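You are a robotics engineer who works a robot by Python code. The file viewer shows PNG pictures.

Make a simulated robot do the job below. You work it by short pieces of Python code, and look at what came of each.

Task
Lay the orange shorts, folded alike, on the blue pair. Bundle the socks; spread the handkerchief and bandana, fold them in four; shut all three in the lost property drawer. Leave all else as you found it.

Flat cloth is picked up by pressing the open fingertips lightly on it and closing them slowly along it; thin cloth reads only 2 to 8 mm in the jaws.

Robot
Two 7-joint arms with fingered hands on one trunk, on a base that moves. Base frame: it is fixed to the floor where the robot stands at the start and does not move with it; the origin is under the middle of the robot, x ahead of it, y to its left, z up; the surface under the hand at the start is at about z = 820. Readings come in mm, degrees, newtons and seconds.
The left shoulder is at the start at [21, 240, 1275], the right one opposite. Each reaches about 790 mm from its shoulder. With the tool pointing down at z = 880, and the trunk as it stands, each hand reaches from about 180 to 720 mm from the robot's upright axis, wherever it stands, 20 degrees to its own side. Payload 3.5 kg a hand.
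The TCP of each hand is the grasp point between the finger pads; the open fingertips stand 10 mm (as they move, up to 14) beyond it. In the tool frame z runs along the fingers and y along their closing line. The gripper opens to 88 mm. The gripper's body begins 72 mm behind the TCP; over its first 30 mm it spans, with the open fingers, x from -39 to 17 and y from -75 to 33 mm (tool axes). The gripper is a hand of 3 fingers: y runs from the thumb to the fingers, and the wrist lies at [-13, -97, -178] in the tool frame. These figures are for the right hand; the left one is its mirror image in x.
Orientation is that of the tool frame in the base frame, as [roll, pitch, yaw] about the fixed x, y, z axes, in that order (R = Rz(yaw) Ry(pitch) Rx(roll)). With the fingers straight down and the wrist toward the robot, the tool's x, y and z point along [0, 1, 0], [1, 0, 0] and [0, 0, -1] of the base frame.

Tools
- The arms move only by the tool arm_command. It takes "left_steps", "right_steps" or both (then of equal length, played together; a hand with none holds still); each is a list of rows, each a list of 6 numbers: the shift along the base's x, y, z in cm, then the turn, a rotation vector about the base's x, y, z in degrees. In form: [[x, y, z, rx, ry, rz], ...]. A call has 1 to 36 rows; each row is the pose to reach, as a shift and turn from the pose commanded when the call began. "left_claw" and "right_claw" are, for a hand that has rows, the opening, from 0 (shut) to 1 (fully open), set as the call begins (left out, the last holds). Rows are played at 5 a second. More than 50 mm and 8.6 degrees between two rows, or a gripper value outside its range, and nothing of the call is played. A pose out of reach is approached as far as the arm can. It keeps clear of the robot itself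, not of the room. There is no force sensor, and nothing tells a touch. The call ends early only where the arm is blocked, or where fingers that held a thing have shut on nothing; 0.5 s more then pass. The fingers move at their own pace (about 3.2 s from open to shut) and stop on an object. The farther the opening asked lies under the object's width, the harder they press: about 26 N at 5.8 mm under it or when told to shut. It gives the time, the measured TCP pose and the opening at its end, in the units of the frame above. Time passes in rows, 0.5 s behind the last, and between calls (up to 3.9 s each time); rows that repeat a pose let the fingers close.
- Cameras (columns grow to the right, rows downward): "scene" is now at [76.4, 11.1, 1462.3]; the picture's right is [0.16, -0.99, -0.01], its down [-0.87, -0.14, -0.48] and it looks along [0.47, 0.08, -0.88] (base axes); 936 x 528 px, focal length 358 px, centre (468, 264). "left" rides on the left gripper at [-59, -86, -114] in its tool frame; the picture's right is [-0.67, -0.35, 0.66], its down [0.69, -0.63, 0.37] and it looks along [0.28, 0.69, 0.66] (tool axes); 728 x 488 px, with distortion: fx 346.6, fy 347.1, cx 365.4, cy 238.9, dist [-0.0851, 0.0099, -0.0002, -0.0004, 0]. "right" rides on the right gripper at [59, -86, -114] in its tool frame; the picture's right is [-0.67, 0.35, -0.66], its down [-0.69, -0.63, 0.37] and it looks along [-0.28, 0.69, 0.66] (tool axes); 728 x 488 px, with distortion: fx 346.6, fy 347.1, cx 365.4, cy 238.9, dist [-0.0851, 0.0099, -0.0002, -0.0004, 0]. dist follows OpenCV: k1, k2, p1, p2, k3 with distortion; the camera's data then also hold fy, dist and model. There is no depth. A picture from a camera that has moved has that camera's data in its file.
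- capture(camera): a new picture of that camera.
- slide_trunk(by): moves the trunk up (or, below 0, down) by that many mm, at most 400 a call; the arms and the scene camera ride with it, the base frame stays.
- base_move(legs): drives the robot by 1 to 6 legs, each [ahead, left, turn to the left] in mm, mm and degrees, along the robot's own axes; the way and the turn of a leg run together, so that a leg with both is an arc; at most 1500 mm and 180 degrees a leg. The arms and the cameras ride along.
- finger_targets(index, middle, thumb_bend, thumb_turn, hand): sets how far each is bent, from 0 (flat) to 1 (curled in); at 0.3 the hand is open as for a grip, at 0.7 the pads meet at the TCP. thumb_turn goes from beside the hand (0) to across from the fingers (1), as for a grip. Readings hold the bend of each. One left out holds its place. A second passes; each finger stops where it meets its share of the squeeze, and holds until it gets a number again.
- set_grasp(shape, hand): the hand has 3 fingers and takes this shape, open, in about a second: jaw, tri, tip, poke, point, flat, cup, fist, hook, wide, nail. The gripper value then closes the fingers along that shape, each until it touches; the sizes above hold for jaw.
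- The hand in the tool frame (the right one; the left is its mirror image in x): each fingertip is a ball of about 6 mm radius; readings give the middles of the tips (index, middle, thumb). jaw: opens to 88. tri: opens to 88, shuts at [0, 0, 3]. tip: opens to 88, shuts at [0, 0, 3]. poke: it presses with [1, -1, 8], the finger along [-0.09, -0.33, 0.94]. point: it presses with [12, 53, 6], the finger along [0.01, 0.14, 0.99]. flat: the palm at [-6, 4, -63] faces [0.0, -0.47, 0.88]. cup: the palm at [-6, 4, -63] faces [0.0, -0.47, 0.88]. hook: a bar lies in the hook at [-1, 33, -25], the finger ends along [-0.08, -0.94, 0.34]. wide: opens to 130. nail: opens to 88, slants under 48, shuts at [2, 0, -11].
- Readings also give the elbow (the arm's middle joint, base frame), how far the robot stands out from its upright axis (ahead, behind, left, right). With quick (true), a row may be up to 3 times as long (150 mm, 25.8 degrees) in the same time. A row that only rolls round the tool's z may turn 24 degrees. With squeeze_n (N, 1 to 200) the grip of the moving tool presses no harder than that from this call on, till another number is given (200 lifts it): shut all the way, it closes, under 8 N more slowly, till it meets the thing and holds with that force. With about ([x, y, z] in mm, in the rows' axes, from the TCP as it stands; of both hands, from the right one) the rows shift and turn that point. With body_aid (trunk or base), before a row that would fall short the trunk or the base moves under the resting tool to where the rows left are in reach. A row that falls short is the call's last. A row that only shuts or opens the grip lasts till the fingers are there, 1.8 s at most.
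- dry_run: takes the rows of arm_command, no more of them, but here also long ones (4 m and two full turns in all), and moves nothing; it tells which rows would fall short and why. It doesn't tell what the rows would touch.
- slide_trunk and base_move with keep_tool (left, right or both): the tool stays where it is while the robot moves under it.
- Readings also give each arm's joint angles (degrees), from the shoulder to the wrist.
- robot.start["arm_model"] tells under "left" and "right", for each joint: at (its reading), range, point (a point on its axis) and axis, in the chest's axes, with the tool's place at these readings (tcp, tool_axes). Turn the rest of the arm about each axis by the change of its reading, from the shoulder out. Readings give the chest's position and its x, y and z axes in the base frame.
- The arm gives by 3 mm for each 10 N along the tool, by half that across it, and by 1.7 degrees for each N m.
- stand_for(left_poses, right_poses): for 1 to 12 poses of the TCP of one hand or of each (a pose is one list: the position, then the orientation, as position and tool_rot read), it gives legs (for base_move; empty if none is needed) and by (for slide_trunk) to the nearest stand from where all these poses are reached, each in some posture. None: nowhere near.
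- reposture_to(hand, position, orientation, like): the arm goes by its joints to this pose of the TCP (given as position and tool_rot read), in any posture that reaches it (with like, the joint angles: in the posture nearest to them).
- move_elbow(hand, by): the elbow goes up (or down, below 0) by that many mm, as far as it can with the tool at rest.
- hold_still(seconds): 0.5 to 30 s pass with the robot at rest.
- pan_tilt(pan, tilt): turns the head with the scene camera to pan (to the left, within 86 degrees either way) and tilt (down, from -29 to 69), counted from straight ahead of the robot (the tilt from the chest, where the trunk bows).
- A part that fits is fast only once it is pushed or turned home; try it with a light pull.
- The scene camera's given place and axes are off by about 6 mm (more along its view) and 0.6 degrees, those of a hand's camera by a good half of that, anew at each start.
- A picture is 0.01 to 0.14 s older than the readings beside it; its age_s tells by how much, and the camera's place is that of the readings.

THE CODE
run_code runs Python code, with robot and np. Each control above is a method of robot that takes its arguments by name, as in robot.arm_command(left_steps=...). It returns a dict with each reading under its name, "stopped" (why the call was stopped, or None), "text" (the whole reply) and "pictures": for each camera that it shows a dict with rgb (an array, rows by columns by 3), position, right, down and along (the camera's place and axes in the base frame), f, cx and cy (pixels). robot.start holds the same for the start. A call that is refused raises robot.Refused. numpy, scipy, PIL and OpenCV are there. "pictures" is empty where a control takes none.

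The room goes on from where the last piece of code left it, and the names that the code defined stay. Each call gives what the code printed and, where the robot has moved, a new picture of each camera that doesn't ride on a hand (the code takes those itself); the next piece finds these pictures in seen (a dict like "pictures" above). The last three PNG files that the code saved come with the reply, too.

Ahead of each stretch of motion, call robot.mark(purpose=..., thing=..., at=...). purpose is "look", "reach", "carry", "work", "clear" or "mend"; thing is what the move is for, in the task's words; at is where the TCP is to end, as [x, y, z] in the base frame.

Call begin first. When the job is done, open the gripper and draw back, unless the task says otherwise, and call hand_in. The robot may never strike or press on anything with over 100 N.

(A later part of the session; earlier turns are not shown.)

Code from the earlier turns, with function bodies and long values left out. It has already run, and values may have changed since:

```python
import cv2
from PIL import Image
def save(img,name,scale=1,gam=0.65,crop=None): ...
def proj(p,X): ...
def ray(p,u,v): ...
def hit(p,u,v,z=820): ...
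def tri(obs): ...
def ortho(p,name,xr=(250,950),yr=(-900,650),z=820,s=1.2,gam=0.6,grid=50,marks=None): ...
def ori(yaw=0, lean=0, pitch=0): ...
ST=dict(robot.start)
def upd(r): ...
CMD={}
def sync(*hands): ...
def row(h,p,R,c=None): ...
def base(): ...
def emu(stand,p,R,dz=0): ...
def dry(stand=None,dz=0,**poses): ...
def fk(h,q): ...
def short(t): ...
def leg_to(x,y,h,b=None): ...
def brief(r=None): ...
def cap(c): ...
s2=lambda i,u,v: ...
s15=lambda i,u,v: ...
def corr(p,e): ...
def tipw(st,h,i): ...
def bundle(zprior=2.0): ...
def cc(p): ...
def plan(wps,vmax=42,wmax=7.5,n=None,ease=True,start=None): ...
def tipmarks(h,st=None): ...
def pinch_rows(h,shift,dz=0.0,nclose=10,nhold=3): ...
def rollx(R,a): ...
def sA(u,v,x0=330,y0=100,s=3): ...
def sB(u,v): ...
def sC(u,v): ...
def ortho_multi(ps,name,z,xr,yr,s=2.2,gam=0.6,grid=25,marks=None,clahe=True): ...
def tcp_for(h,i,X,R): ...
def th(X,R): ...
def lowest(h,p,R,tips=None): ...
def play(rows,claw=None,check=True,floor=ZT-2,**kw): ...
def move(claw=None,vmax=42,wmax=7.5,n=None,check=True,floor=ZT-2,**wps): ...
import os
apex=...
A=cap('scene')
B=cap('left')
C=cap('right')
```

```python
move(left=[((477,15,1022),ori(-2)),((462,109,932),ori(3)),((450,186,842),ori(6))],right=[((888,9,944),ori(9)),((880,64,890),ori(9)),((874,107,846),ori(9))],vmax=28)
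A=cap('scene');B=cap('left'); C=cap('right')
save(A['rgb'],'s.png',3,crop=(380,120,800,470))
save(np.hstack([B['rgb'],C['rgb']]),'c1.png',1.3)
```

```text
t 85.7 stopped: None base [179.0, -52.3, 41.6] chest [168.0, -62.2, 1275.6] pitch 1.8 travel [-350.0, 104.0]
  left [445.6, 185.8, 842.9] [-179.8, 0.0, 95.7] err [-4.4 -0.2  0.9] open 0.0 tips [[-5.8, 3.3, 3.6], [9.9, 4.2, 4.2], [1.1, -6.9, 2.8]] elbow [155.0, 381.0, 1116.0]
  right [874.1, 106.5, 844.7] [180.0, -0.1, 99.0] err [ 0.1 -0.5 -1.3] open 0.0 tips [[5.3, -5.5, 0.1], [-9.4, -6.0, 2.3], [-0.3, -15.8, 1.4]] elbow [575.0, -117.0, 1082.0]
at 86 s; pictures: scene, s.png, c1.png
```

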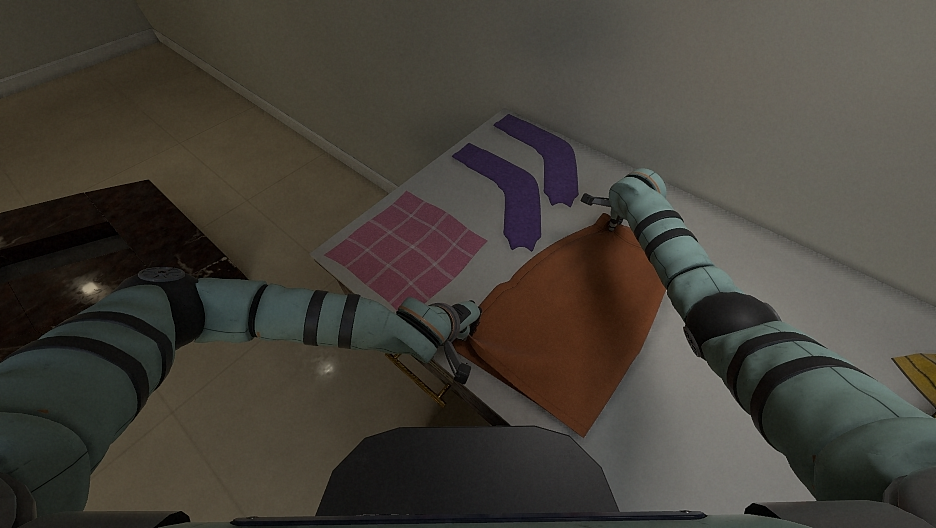

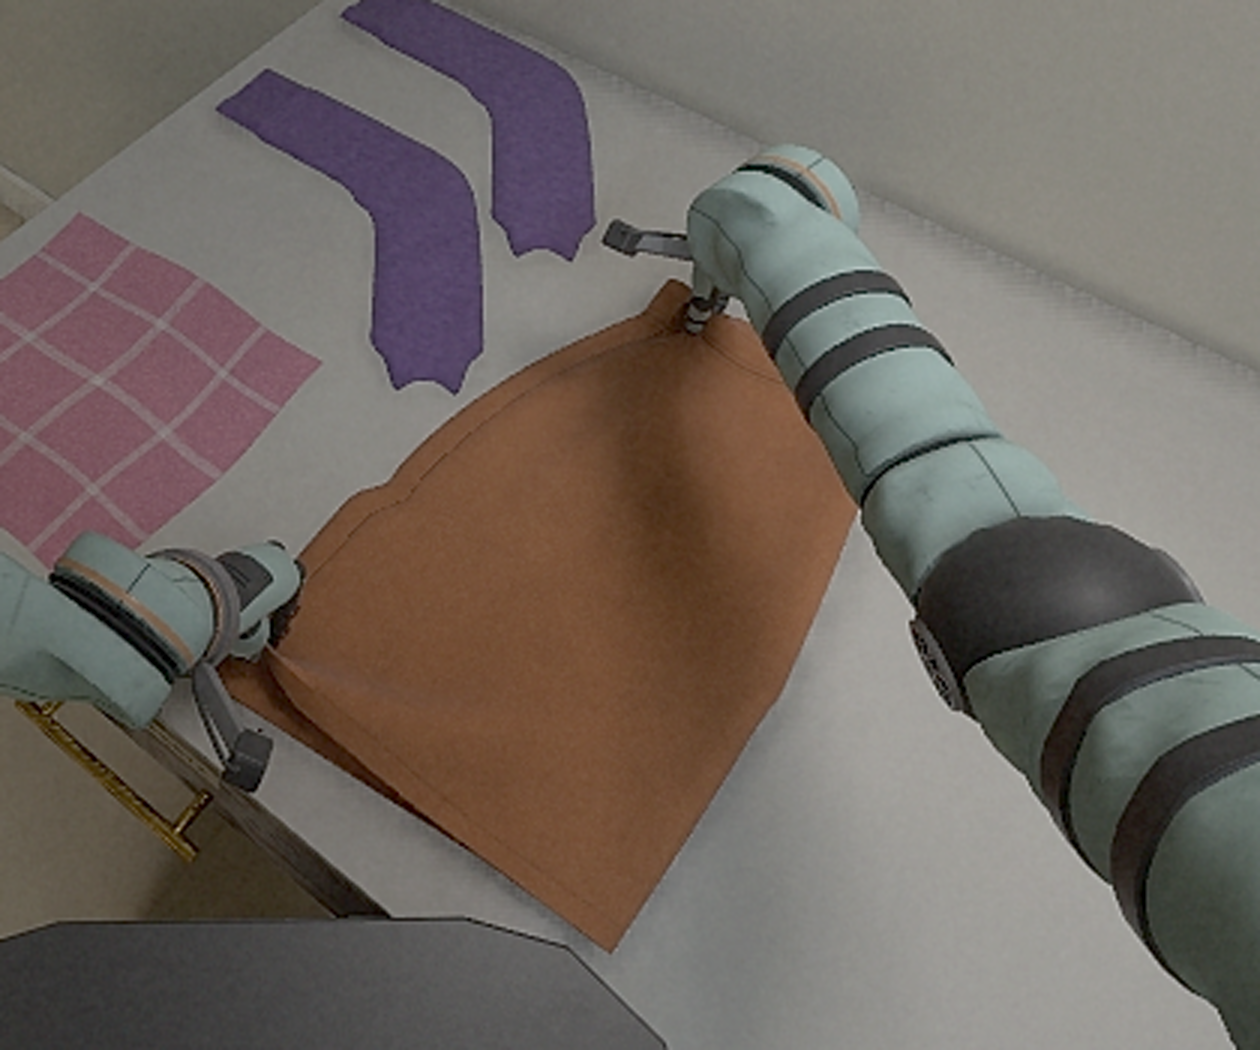

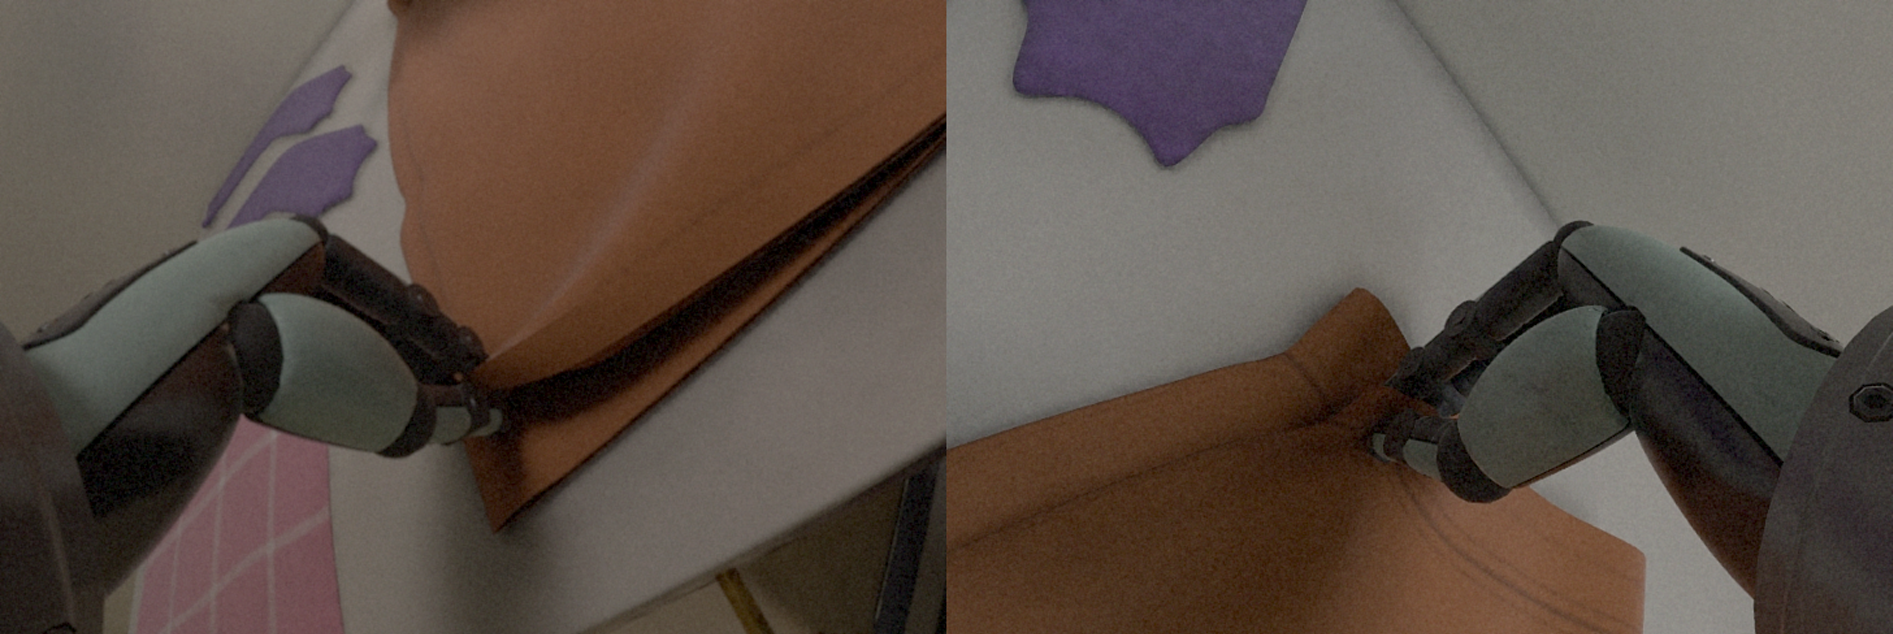

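```python
rows=plan({'left':[((451,196,839),ori(6))],'right':[((873,118,844),ori(9))]},n=2)
play(rows)
robot.mark(purpose="clear",thing="orange shorts, folded lengthwise",at=[760,-20,980])
pl,Rl=CMD['left']; pr,Rr=CMD['right']
rl=[(pl+np.array([-2.6*(i+1),0,0.8*(i+1)]),Rl) for i in range(7)]; rr=[(pr+np.array([1.8*(i+1),0,0.6*(i+1)]),Rr) for i in range(7)]
w=plan({'left':[((445,200,895),ori(6)),((600,230,990),ori(8))],'right':[((875,112,900),ori(10)),((745,-45,990),ori(14))]},start={'left':rl[-1],'right':rr[-1]},vmax=38)
play({'left':rl+w['left'],'right':rr+w['right']},claw={'left':0.66,'right':0.66})
A=cap('scene');B=cap('left'); C=cap('right')
ortho_multi([A,C],'o1.png',826,(390,950),(-130,270),s=2.2); os.remove('/tmp/t.png')
save(np.hstack([B['rgb'],C['rgb']]),'c1.png',1.3)
```

```text
t 86.6 stopped: None base [179.0, -52.3, 41.6] chest [168.0, -62.2, 1275.6] pitch 1.8 travel [-350.0, 104.0]
  left [446.6, 195.7, 840.3] [-179.8, -0.1, 95.7] err [-4.4 -0.3  1.3] open 0.0 tips [[-5.8, 3.3, 3.6], [10.1, 2.7, 4.0], [1.1, -6.9, 2.8]] elbow [152.0, 385.0, 1118.0]
  right [873.6, 116.9, 842.9] [180.0, -0.1, 98.9] err [ 0.6 -1.1 -1.1] open 0.0 tips [[5.3, -5.5, 0.1], [-9.4, -6.0, 2.3], [-0.3, -15.8, 1.4]] elbow [576.0, -105.0, 1089.0]
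t 90.5 stopped: None base [179.1, -52.2, 41.6] chest [168.3, -62.5, 1275.7] pitch 1.8 travel [-350.0, 104.0]
  left [596.4, 229.0, 991.2] [-180.0, 0.0, 97.7] err [-3.6 -1.   1.2] open 58.8 tips [[-4.9, 34.2, 3.4], [8.8, 35.4, 3.6], [0.0, -35.9, 2.4]] elbow [252.0, 371.0, 1220.0]
  right [745.5, -46.2, 988.6] [-179.9, 0.0, 103.8] err [ 0.5 -1.2 -1.4] open 59.9 tips [[5.3, 35.3, 2.7], [-9.0, 35.0, 4.7], [-0.9, -35.8, 3.5]] elbow [489.0, -253.0, 1006.0]
at 90 s; pictures: scene, o1.png, c1.png
```

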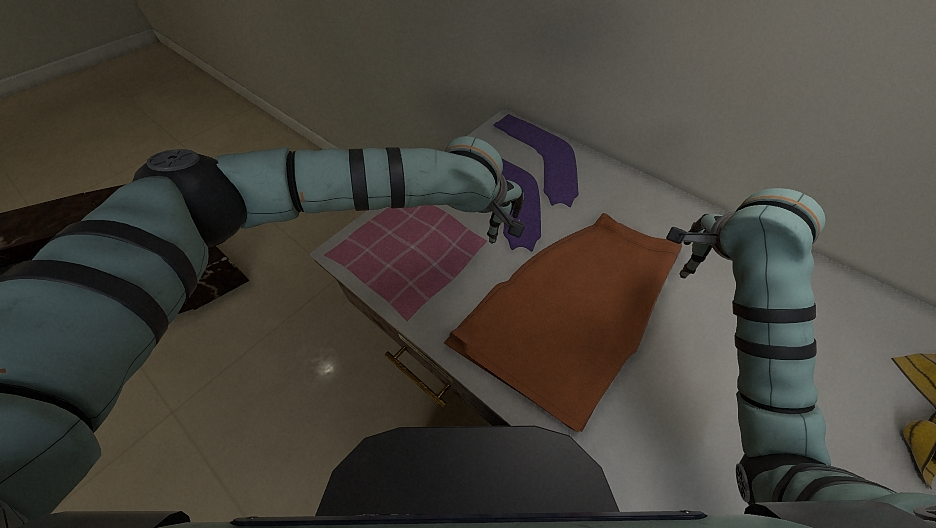

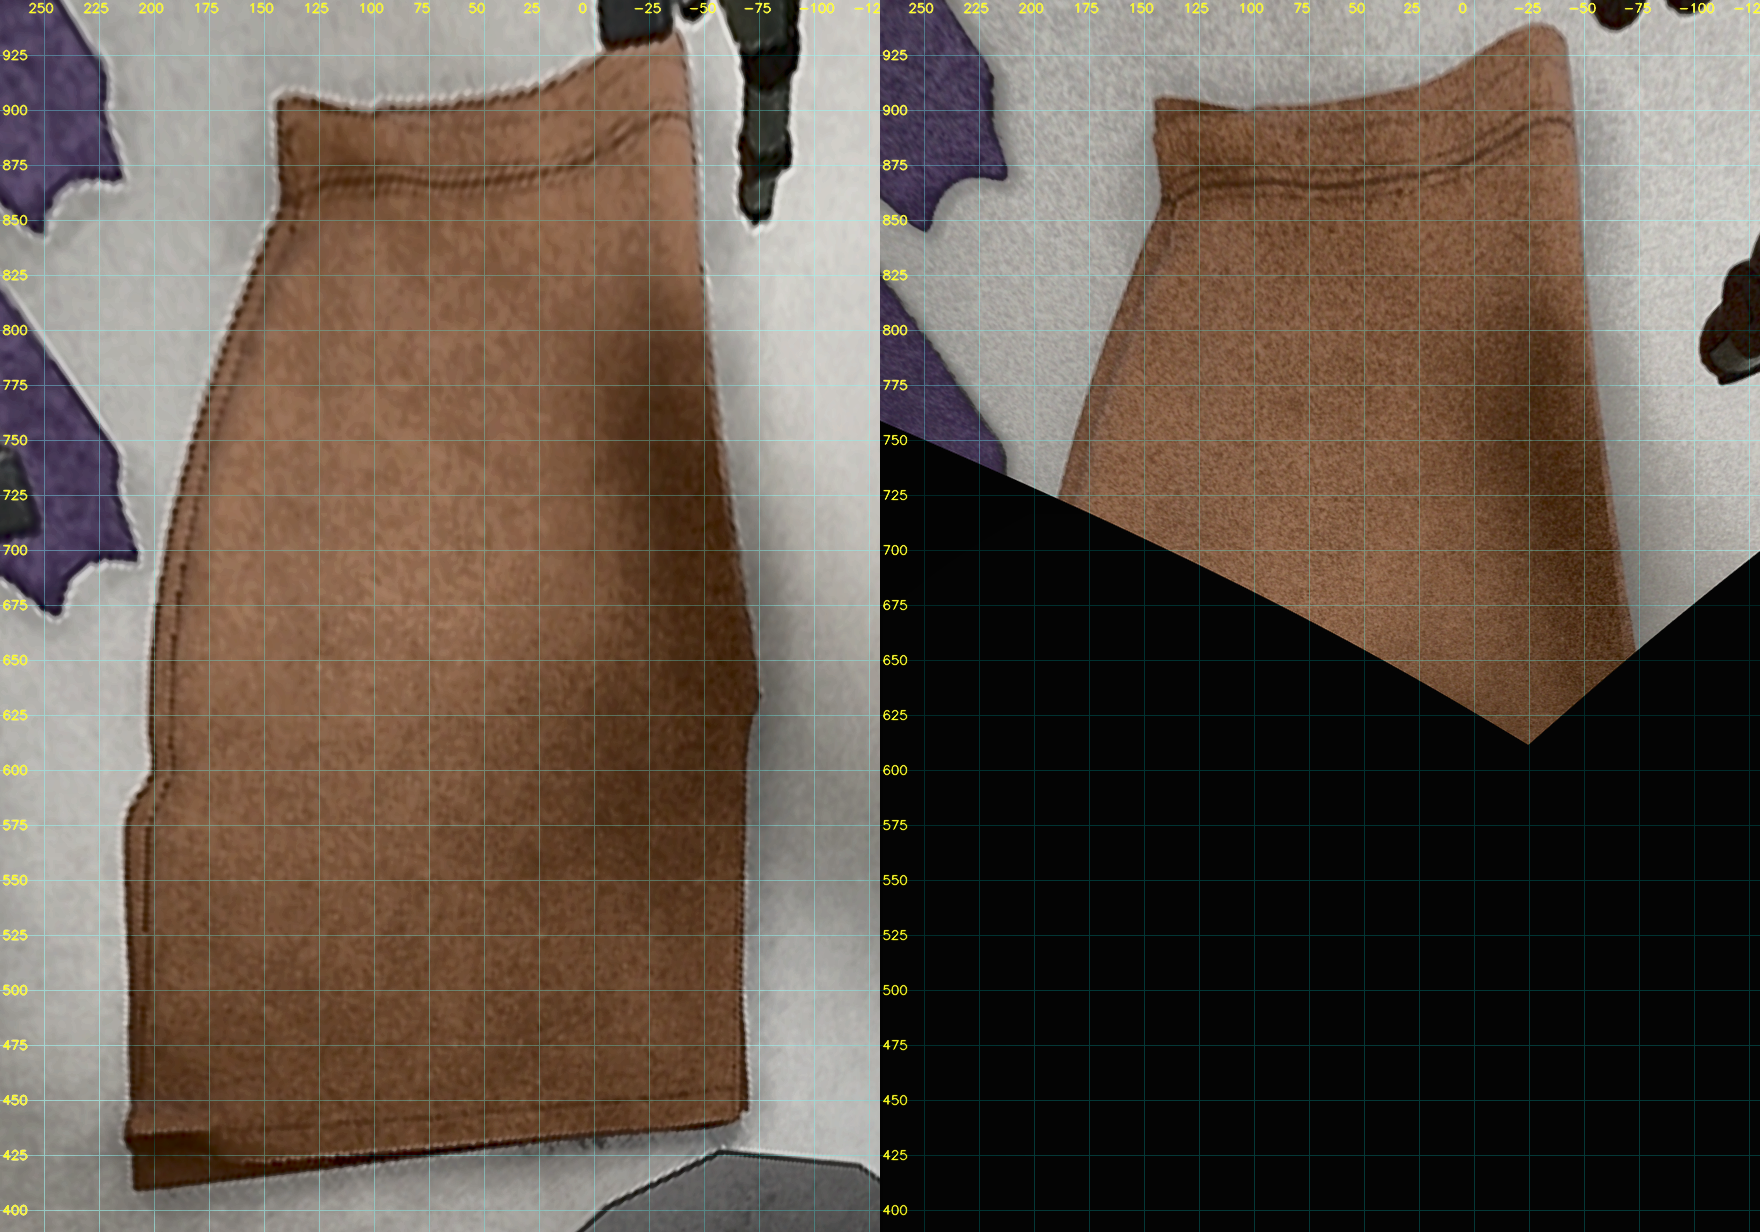

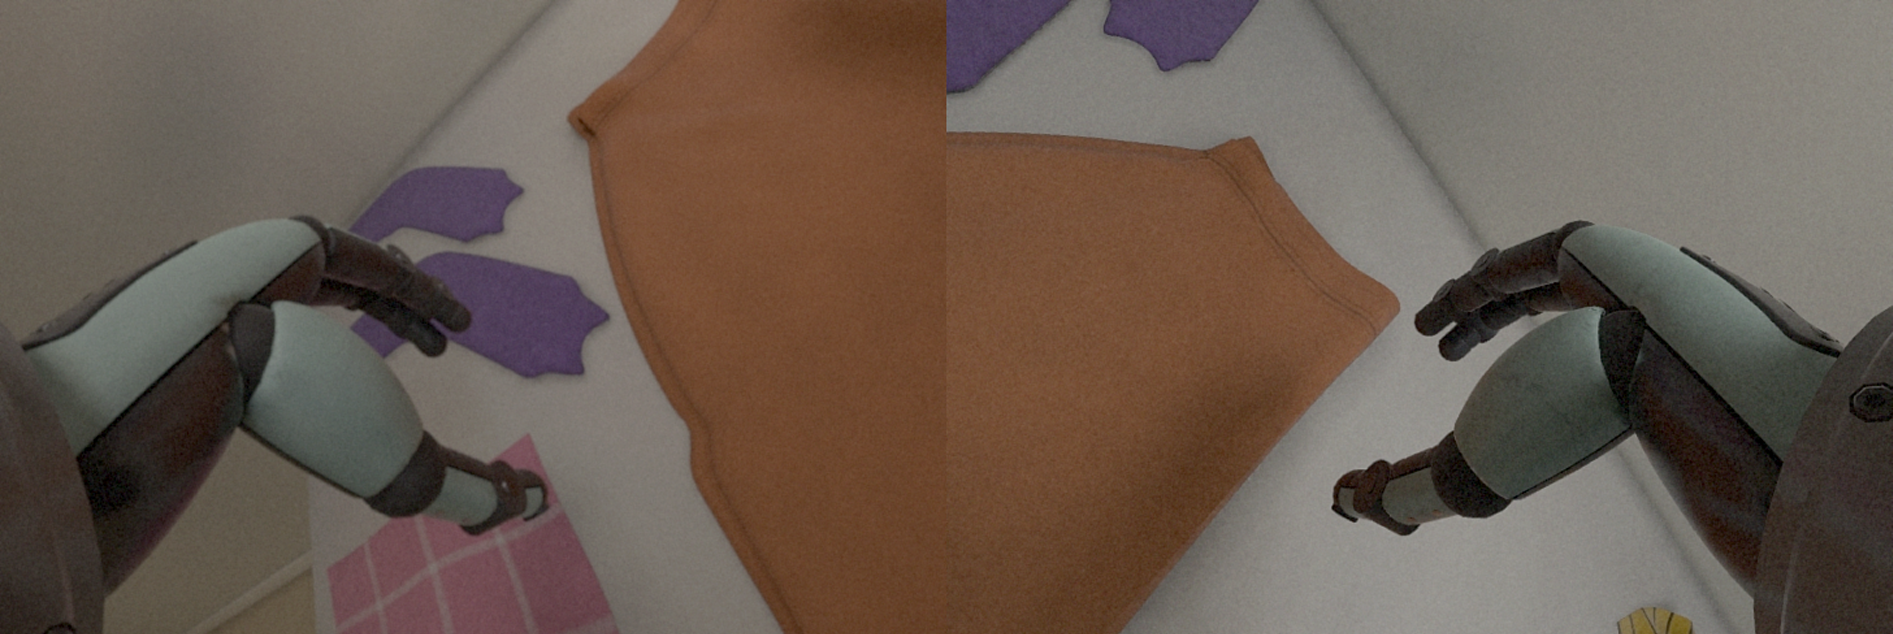

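```python
def ortho_multi(ps,name,z,xr,yr,s=2.2,gam=0.6,grid=25,marks=None,clahe=False):
    ims=[]
    for p in ps:
        ortho(cc(p),'/tmp/t.bmp',xr=xr,yr=yr,z=z,s=s,gam=gam,grid=grid,marks=marks); ims.append(np.array(Image.open('/tmp/t.bmp')))
    im=np.hstack(ims)
    if clahe:
        lab=cv2.cvtColor(im,cv2.COLOR_RGB2LAB); lab[...,0]=cv2.createCLAHE(2.0,(6,3)).apply(lab[...,0]); im=cv2.cvtColor(lab,cv2.COLOR_LAB2RGB)
    Image.fromarray(im).save(name)
def drive(x,y,h,keep=None,via=()):
    legs=[];b=base()
    for v in list(via)+[(x,y,h)]: legs.append(leg_to(*v,b=b)); b=v
    r=robot.base_move(legs=legs,**({'keep_tool':keep} if keep else {})); upd(r); sync(); brief(); return r
def trunk(by,keep=None):
    r=robot.slide_trunk(by=by,**({'keep_tool':keep} if keep else {})); upd(r); sync(); brief(); return r
print('corner',tri([sB(572,119),sC(1250,138)]))
robot.mark(purpose="reach",thing="orange shorts, waistband",at=[880,122,832])
r=drive(175,-30,6.5,keep='both')
if not r['stopped']:
    move(left=[((835,128,1085),ori(-8))],right=[((848,-28,1085),ori(24))])
```

```text
corner (array([900.65157684, 141.5259732 , 828.08419793]), [array([-0.8, -0.4]), array([-0.5,  1. ])])
t 95.9 stopped: None base [176.9, -27.8, 6.6] chest [159.2, -28.7, 1275.0] pitch 1.9 travel [-350.0, 105.0]
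  left [594.3, 231.7, 990.9] [-179.9, 0.0, 98.3] err [0. 0. 0.] open 58.8 tips [[-4.9, 34.2, 3.4], [8.8, 35.4, 3.6], [0.0, -35.9, 2.4]] elbow [350.0, 463.9, 1252.0]
  right [744.8, -43.6, 989.1] [-179.8, 0.3, 104.2] err [0. 0. 0.] open 59.9 tips [[5.3, 35.3, 2.7], [-9.0, 35.0, 4.7], [-0.9, -35.8, 3.5]] elbow [445.0, -246.0, 1060.0]
t 98.6 stopped: None base [176.9, -27.8, 6.6] chest [160.8, -29.4, 1274.9] pitch 2.0 travel [-350.0, 105.0]
  left [835.7, 125.7, 1085.1] [-179.9, 0.0, 81.9] err [ 0.7 -2.3  0.1] open 58.8 tips [[-4.9, 34.2, 3.4], [8.8, 35.4, 3.6], [0.0, -35.9, 2.4]] elbow [482.0, 282.0, 1271.0]
  right [848.5, -29.9, 1085.0] [180.0, 0.0, 114.2] err [ 0.5 -1.9  0. ] open 59.9 tips [[5.3, 35.3, 2.7], [-9.0, 35.0, 4.7], [-0.9, -35.8, 3.5]] elbow [524.0, -221.0, 1182.0]
at 99 s; pictures: scene
```

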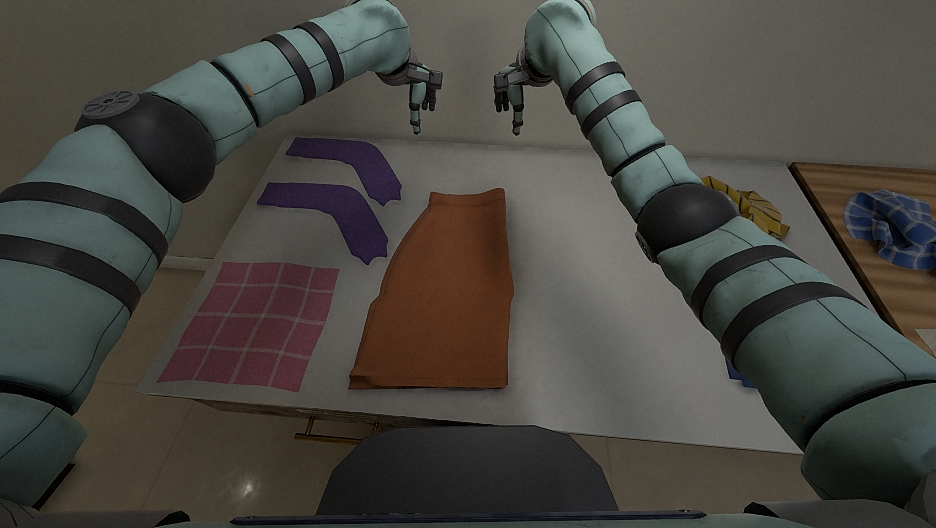

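```python
def P6(p,R): return [float(x) for x in p]+[float(x) for x in R.as_euler('xyz',degrees=True)]
print(robot.stand_for(left_poses=[P6((880,122,831),ori(-8))],right_poses=[P6((893,-20,831),ori(24))])['text'])
print(robot.stand_for(left_poses=[P6((800,122,831),ori(-8))],right_poses=[P6((810,-20,831),ori(24))])['text'])
print(robot.stand_for(left_poses=[P6((840,122,831),ori(-8))],right_poses=[P6((850,-20,831),ori(24))])['text'])
print(robot.dry_run(left_steps=[row('left',(880,122,831),ori(-8))],right_steps=[row('right',(893,-20,831),ori(24))])['text'])
A=cap('scene'); save(A['rgb'],'s.png',4,crop=(270,360,640,528),gam=0.5)
```

```text
legs: []
by: -300.0
legs: []
by: -200.0
legs: []
by: -300.0
left hand would fall short: row 1 (row 1: the arm is stretched; short by 144.0 mm and 0.0 degrees; the last pose is in reach with the trunk moved by -200.0 mm; with body_aid the robot looks for a place from which the rows are in reach)
right hand would fall short: row 1 (row 1: the arm is stretched; short by 129.0 mm and 0.0 degrees; the last pose is in reach with the trunk moved by -200.0 mm; with body_aid the robot looks for a place from which the rows are in reach)
left fingertips at the last pose, as now bent (base frame): [[914.0, 110.0, 828.0], [916.0, 124.0, 828.0], [845.0, 125.0, 828.0]]
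right fingertips at the last pose, as now bent (base frame): [[923.0, -3.0, 828.0], [929.0, -16.0, 827.0], [860.0, -36.0, 828.0]]
at 99 s; pictures: scene, s.png
```

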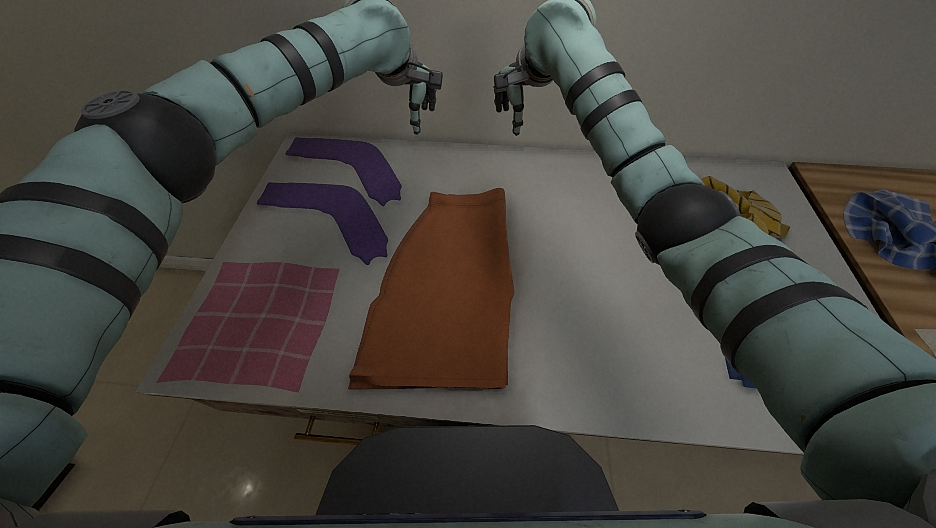

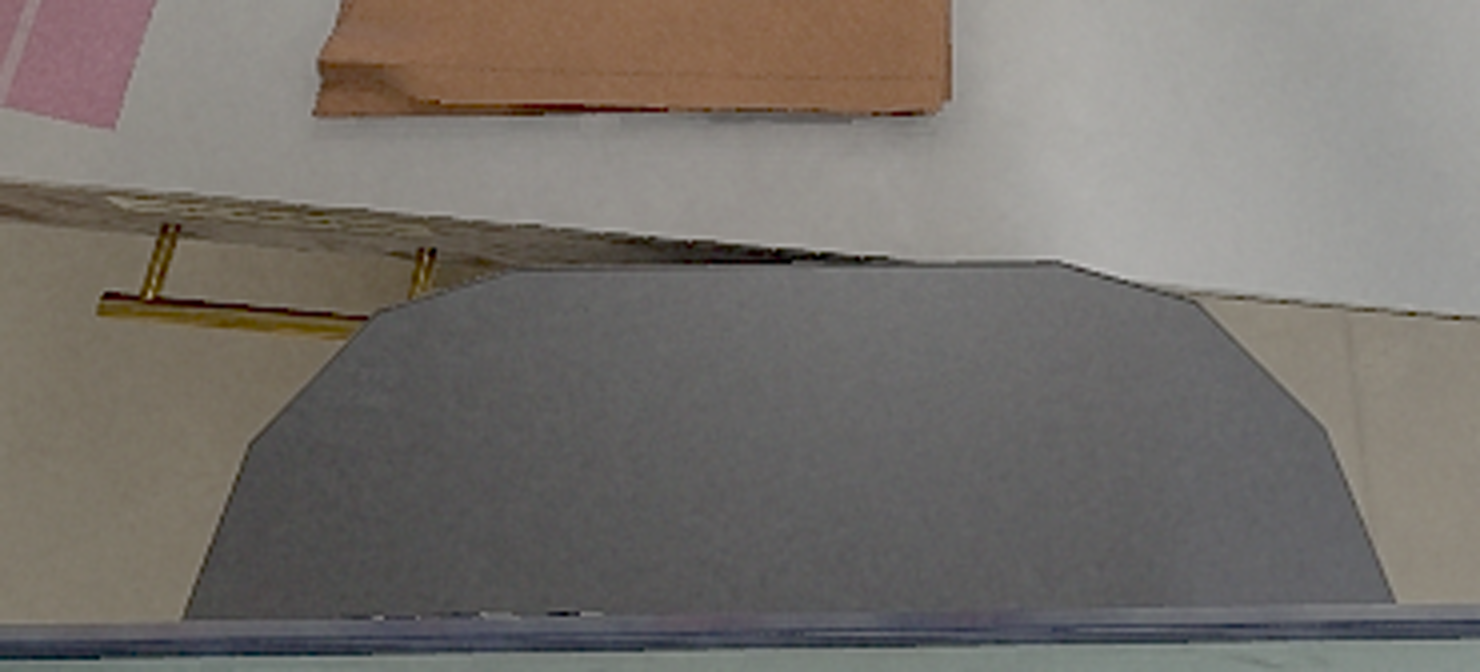

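```python
r=trunk(-200)
print(ST['stands out'],ST['head pan, tilt'])
A=cap('scene');B=cap('left'); C=cap('right')
ortho_multi([B,C],'o1.png',830,(780,980),(-90,190),s=3.2,marks=tipmarks('left')+tipmarks('right'))
save(np.hstack([B['rgb'],C['rgb']]),'c1.png',1.3)
```

```text
t 101.7 stopped: None base [176.8, -27.8, 6.6] chest [223.5, -21.9, 1067.3] pitch 14.2 travel [-150.0, 305.0]
  left [833.8, 125.5, 887.9] [179.7, -0.1, 82.0] err [0. 0. 0.] open 58.8 tips [[-4.9, 34.2, 3.4], [8.8, 35.4, 3.6], [0.0, -35.9, 2.4]] elbow [523.9, 336.0, 1004.0]
  right [846.6, -30.6, 887.3] [180.0, -0.1, 114.2] err [0. 0. 0.] open 59.9 tips [[5.3, 35.3, 2.7], [-9.0, 35.0, 4.7], [-0.9, -35.8, 3.5]] elbow [560.0, -211.0, 906.0]
[730.0, 260.0, 400.0, 300.0] [0.0, 53.9]
at 102 s; pictures: scene, o1.png, c1.png
```

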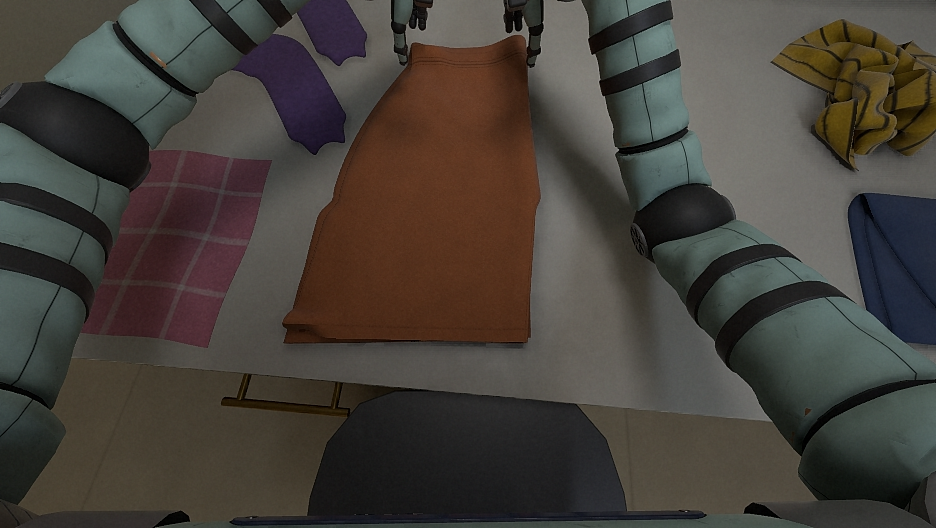

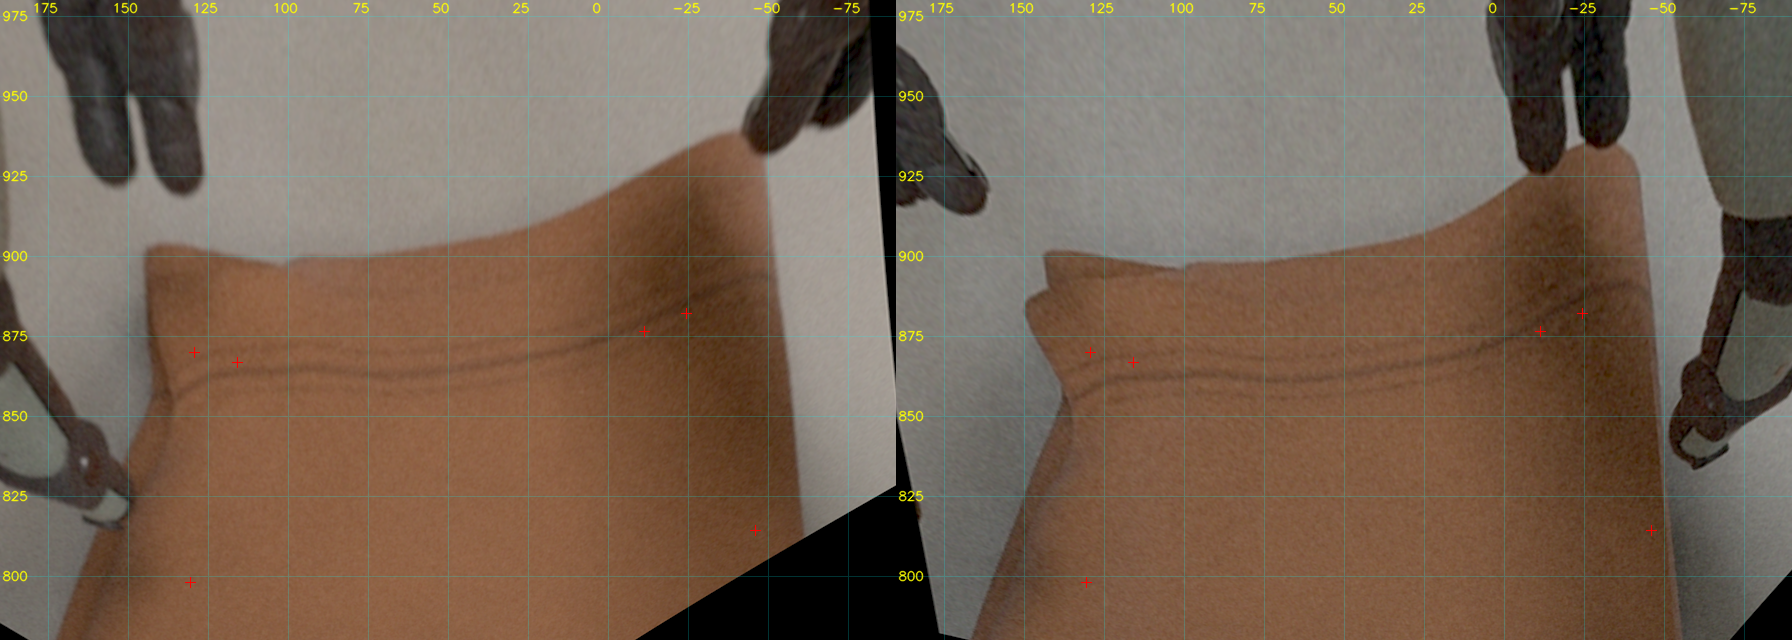

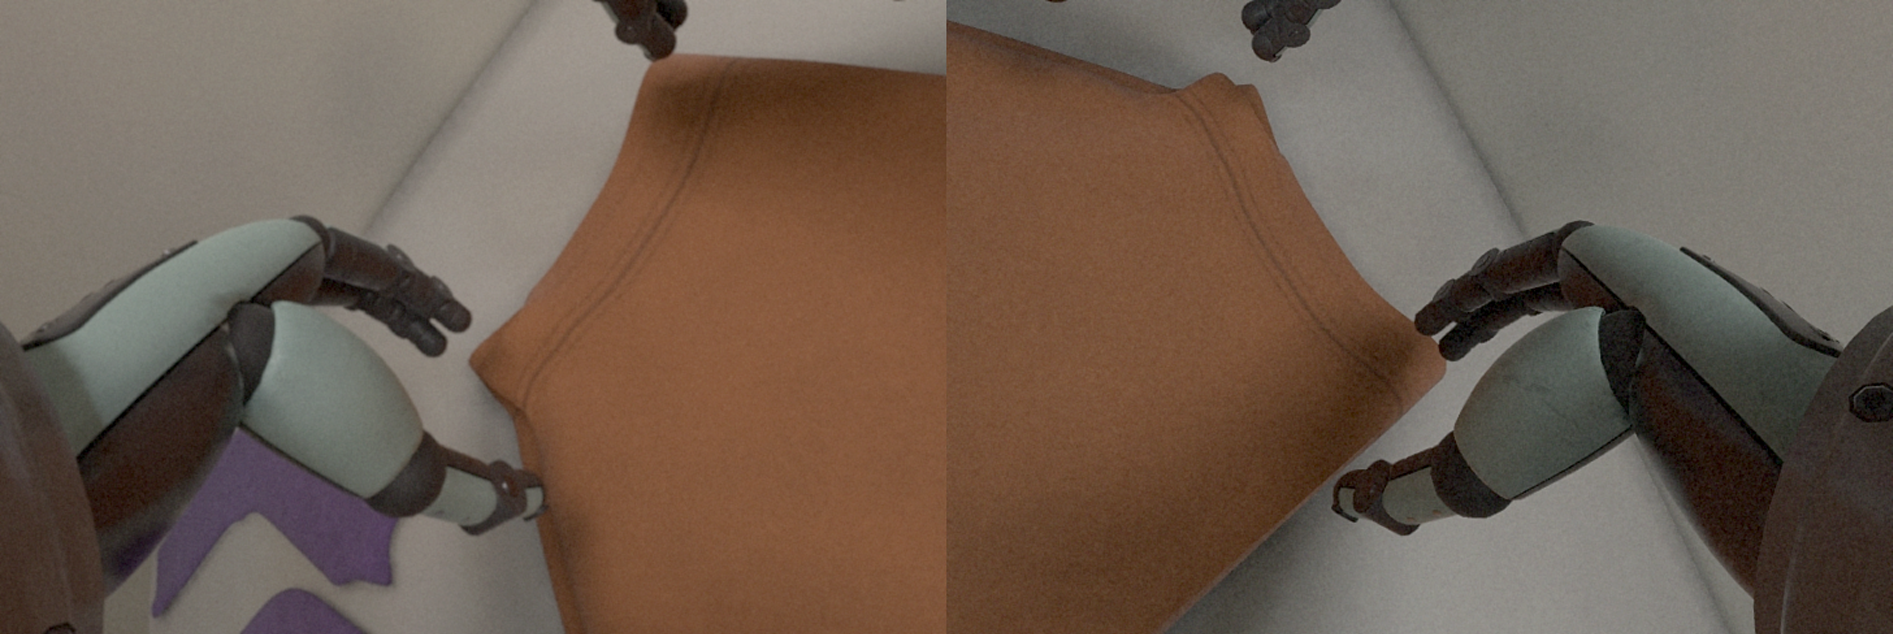

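```python
r=robot.move_elbow(hand='right',by=95); upd(r); sync(); brief()
RL=ori(-7,0,-3); RR=ori(20,0,-3)
move(left=[((874,119,872),RL),((881,117,831),RL)],right=[((895,-21,874),RR),((903,-19,831),RR)],claw={'left':0.53,'right':0.53},vmax=22)
B=cap('left'); C=cap('right')
save(np.hstack([B['rgb'],C['rgb']]),'c1.png',1.3)
```

```text
t 102.9 stopped: None base [176.9, -27.8, 6.6] chest [225.0, -22.0, 1066.6] pitch 14.3 travel [-150.0, 305.0]
  left [835.0, 125.9, 885.1] [179.9, -0.1, 82.0] err [0. 0. 0.] open 58.8 tips [[-4.9, 34.2, 3.4], [8.8, 35.4, 3.6], [0.0, -35.9, 2.4]] elbow [524.0, 336.0, 1003.0]
  right [847.9, -30.1, 885.2] [179.7, 0.1, 114.1] err [0. 0. 0.] open 59.9 tips [[5.3, 35.3, 2.7], [-9.0, 35.0, 4.7], [-0.9, -35.8, 3.5]] elbow [596.0, -308.0, 996.0]
NOT PLAYED: too low right [818.5 901.2]
at 103 s; pictures: scene, c1.png
```

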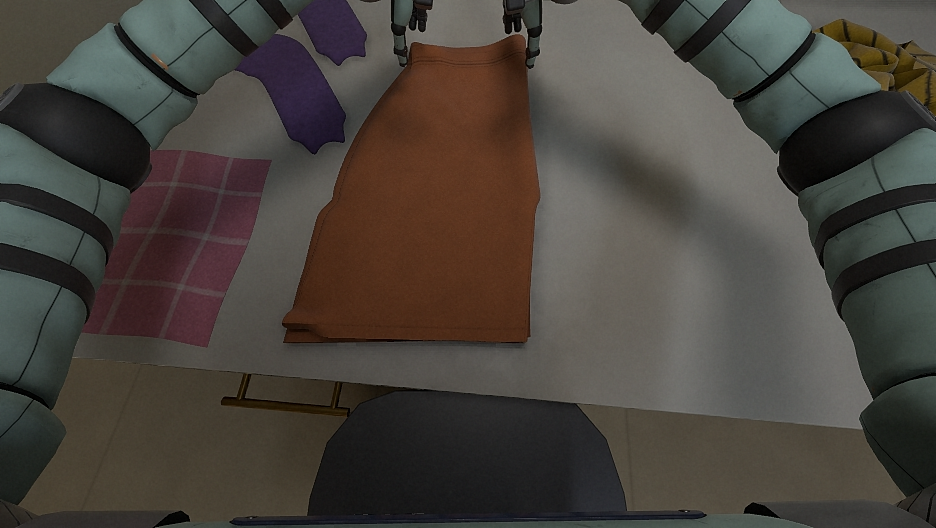

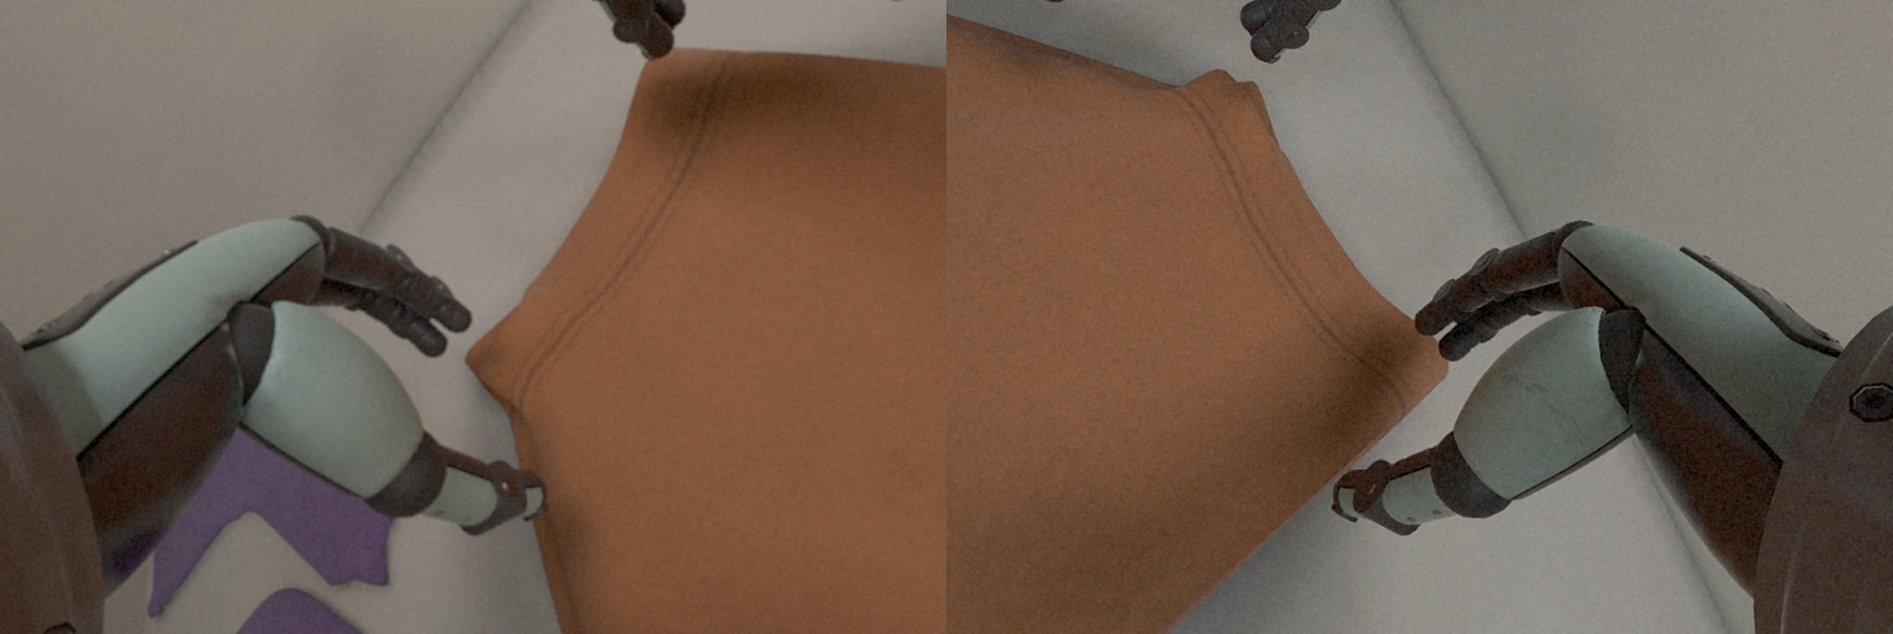

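```python
move(left=[((874,119,872),RL),((881,117,831.5),RL)],right=[((895,-21,874),RR),((903,-19,831.6),RR)],claw={'left':0.53,'right':0.53},vmax=22)
B=cap('left'); C=cap('right')
save(np.hstack([B['rgb'],C['rgb']]),'c1.png',1.3)
```

```text
t 104.6 stopped: None base [176.8, -27.8, 6.6] chest [224.1, -22.0, 1066.9] pitch 14.2 travel [-150.0, 305.0]
  left [880.6, 116.5, 832.6] [-176.9, 0.2, 82.8] err [-0.4 -0.5  1.1] open 45.2 tips [[-5.6, 28.9, 2.7], [8.9, 28.7, 2.7], [-0.3, -28.3, 2.1]] elbow [541.0, 279.0, 996.0]
  right [902.8, -18.7, 833.1] [-176.5, -0.1, 110.1] err [-0.2  0.3  1.5] open 46.2 tips [[4.9, 29.0, 3.0], [-8.9, 29.1, 2.6], [0.8, -30.4, 1.9]] elbow [602.0, -244.0, 995.0]
at 105 s; pictures: scene, c1.png
```

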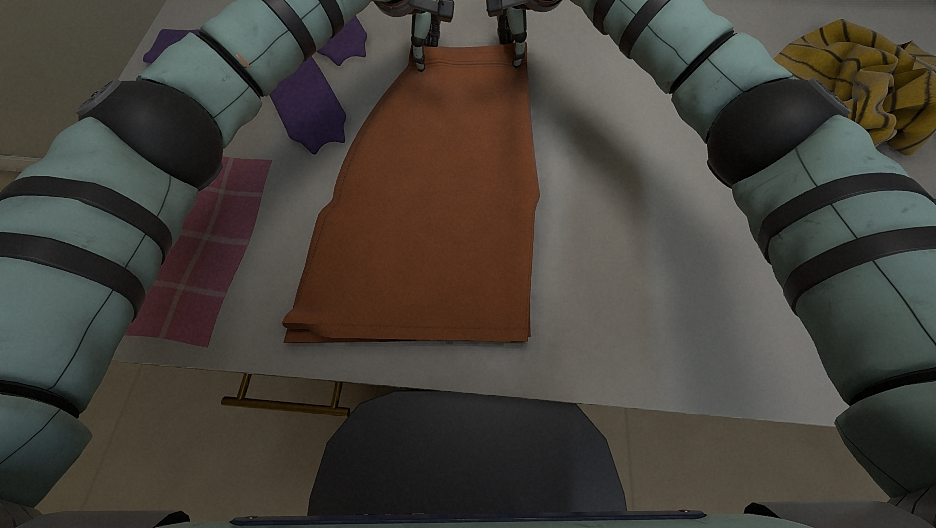

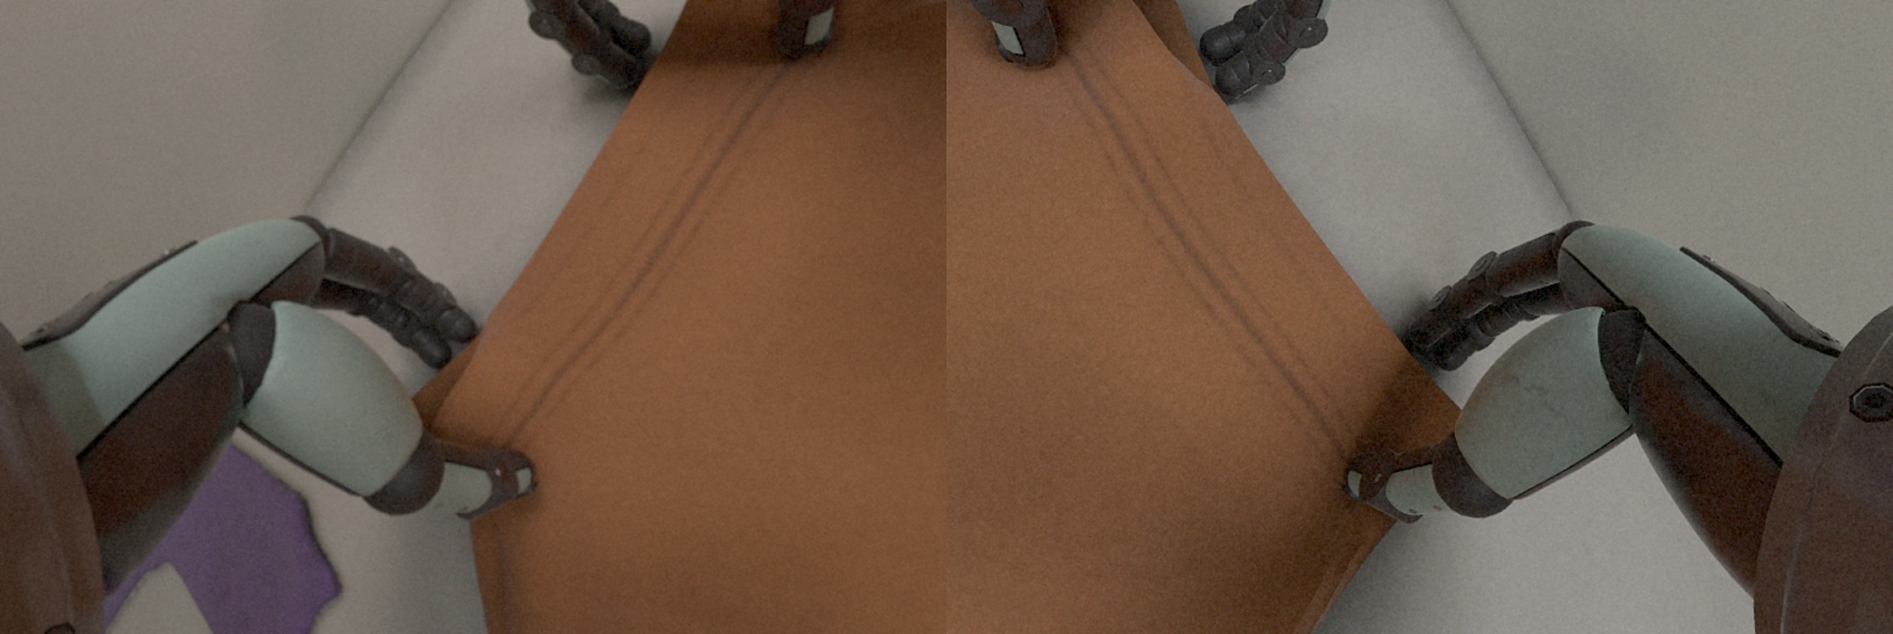

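```python
robot.mark(purpose="work",thing="orange shorts, fold the waist over to the hems",at=[420,60,845])
play({'left':pinch_rows('left',-16,-0.8,nclose=8,nhold=3),'right':pinch_rows('right',-16,-0.8,nclose=8,nhold=3)},claw={'left':0,'right':0})
B=cap('left'); C=cap('right')
save(np.hstack([B['rgb'],C['rgb']]),'c1.png',1.3)
print(tipmarks('left'),tipmarks('right'))
```

```text
t 107.3 stopped: None base [176.9, -27.8, 6.6] chest [223.0, -22.2, 1066.8] pitch 14.2 travel [-150.0, 305.0]
  left [864.6, 117.8, 834.0] [-176.9, 0.3, 82.8] err [-0.5 -1.1  3.3] open 0.0 tips [[-5.5, 3.6, 4.1], [11.2, 2.5, 3.6], [0.0, -11.7, 3.3]] elbow [535.0, 295.0, 990.0]
  right [887.7, -23.4, 833.7] [-176.7, -0.2, 110.1] err [-0.3  1.1  2.9] open 0.0 tips [[5.4, 0.5, 2.9], [-8.7, 0.8, 2.9], [1.0, -10.9, 3.9]] elbow [599.0, -261.0, 988.0]
[array([867.25427395, 111.8984155 , 829.74017251]), array([868.28477393, 128.60368233, 830.21147929]), array([852.83044387, 119.27278943, 831.3375876 ])] [array([886.15274156, -18.20516114, 830.79489405]), array([891.27955414, -31.34332587, 830.72840676]), array([876.92244406, -26.26703587, 830.43742536])]
at 107 s; pictures: scene, c1.png
```

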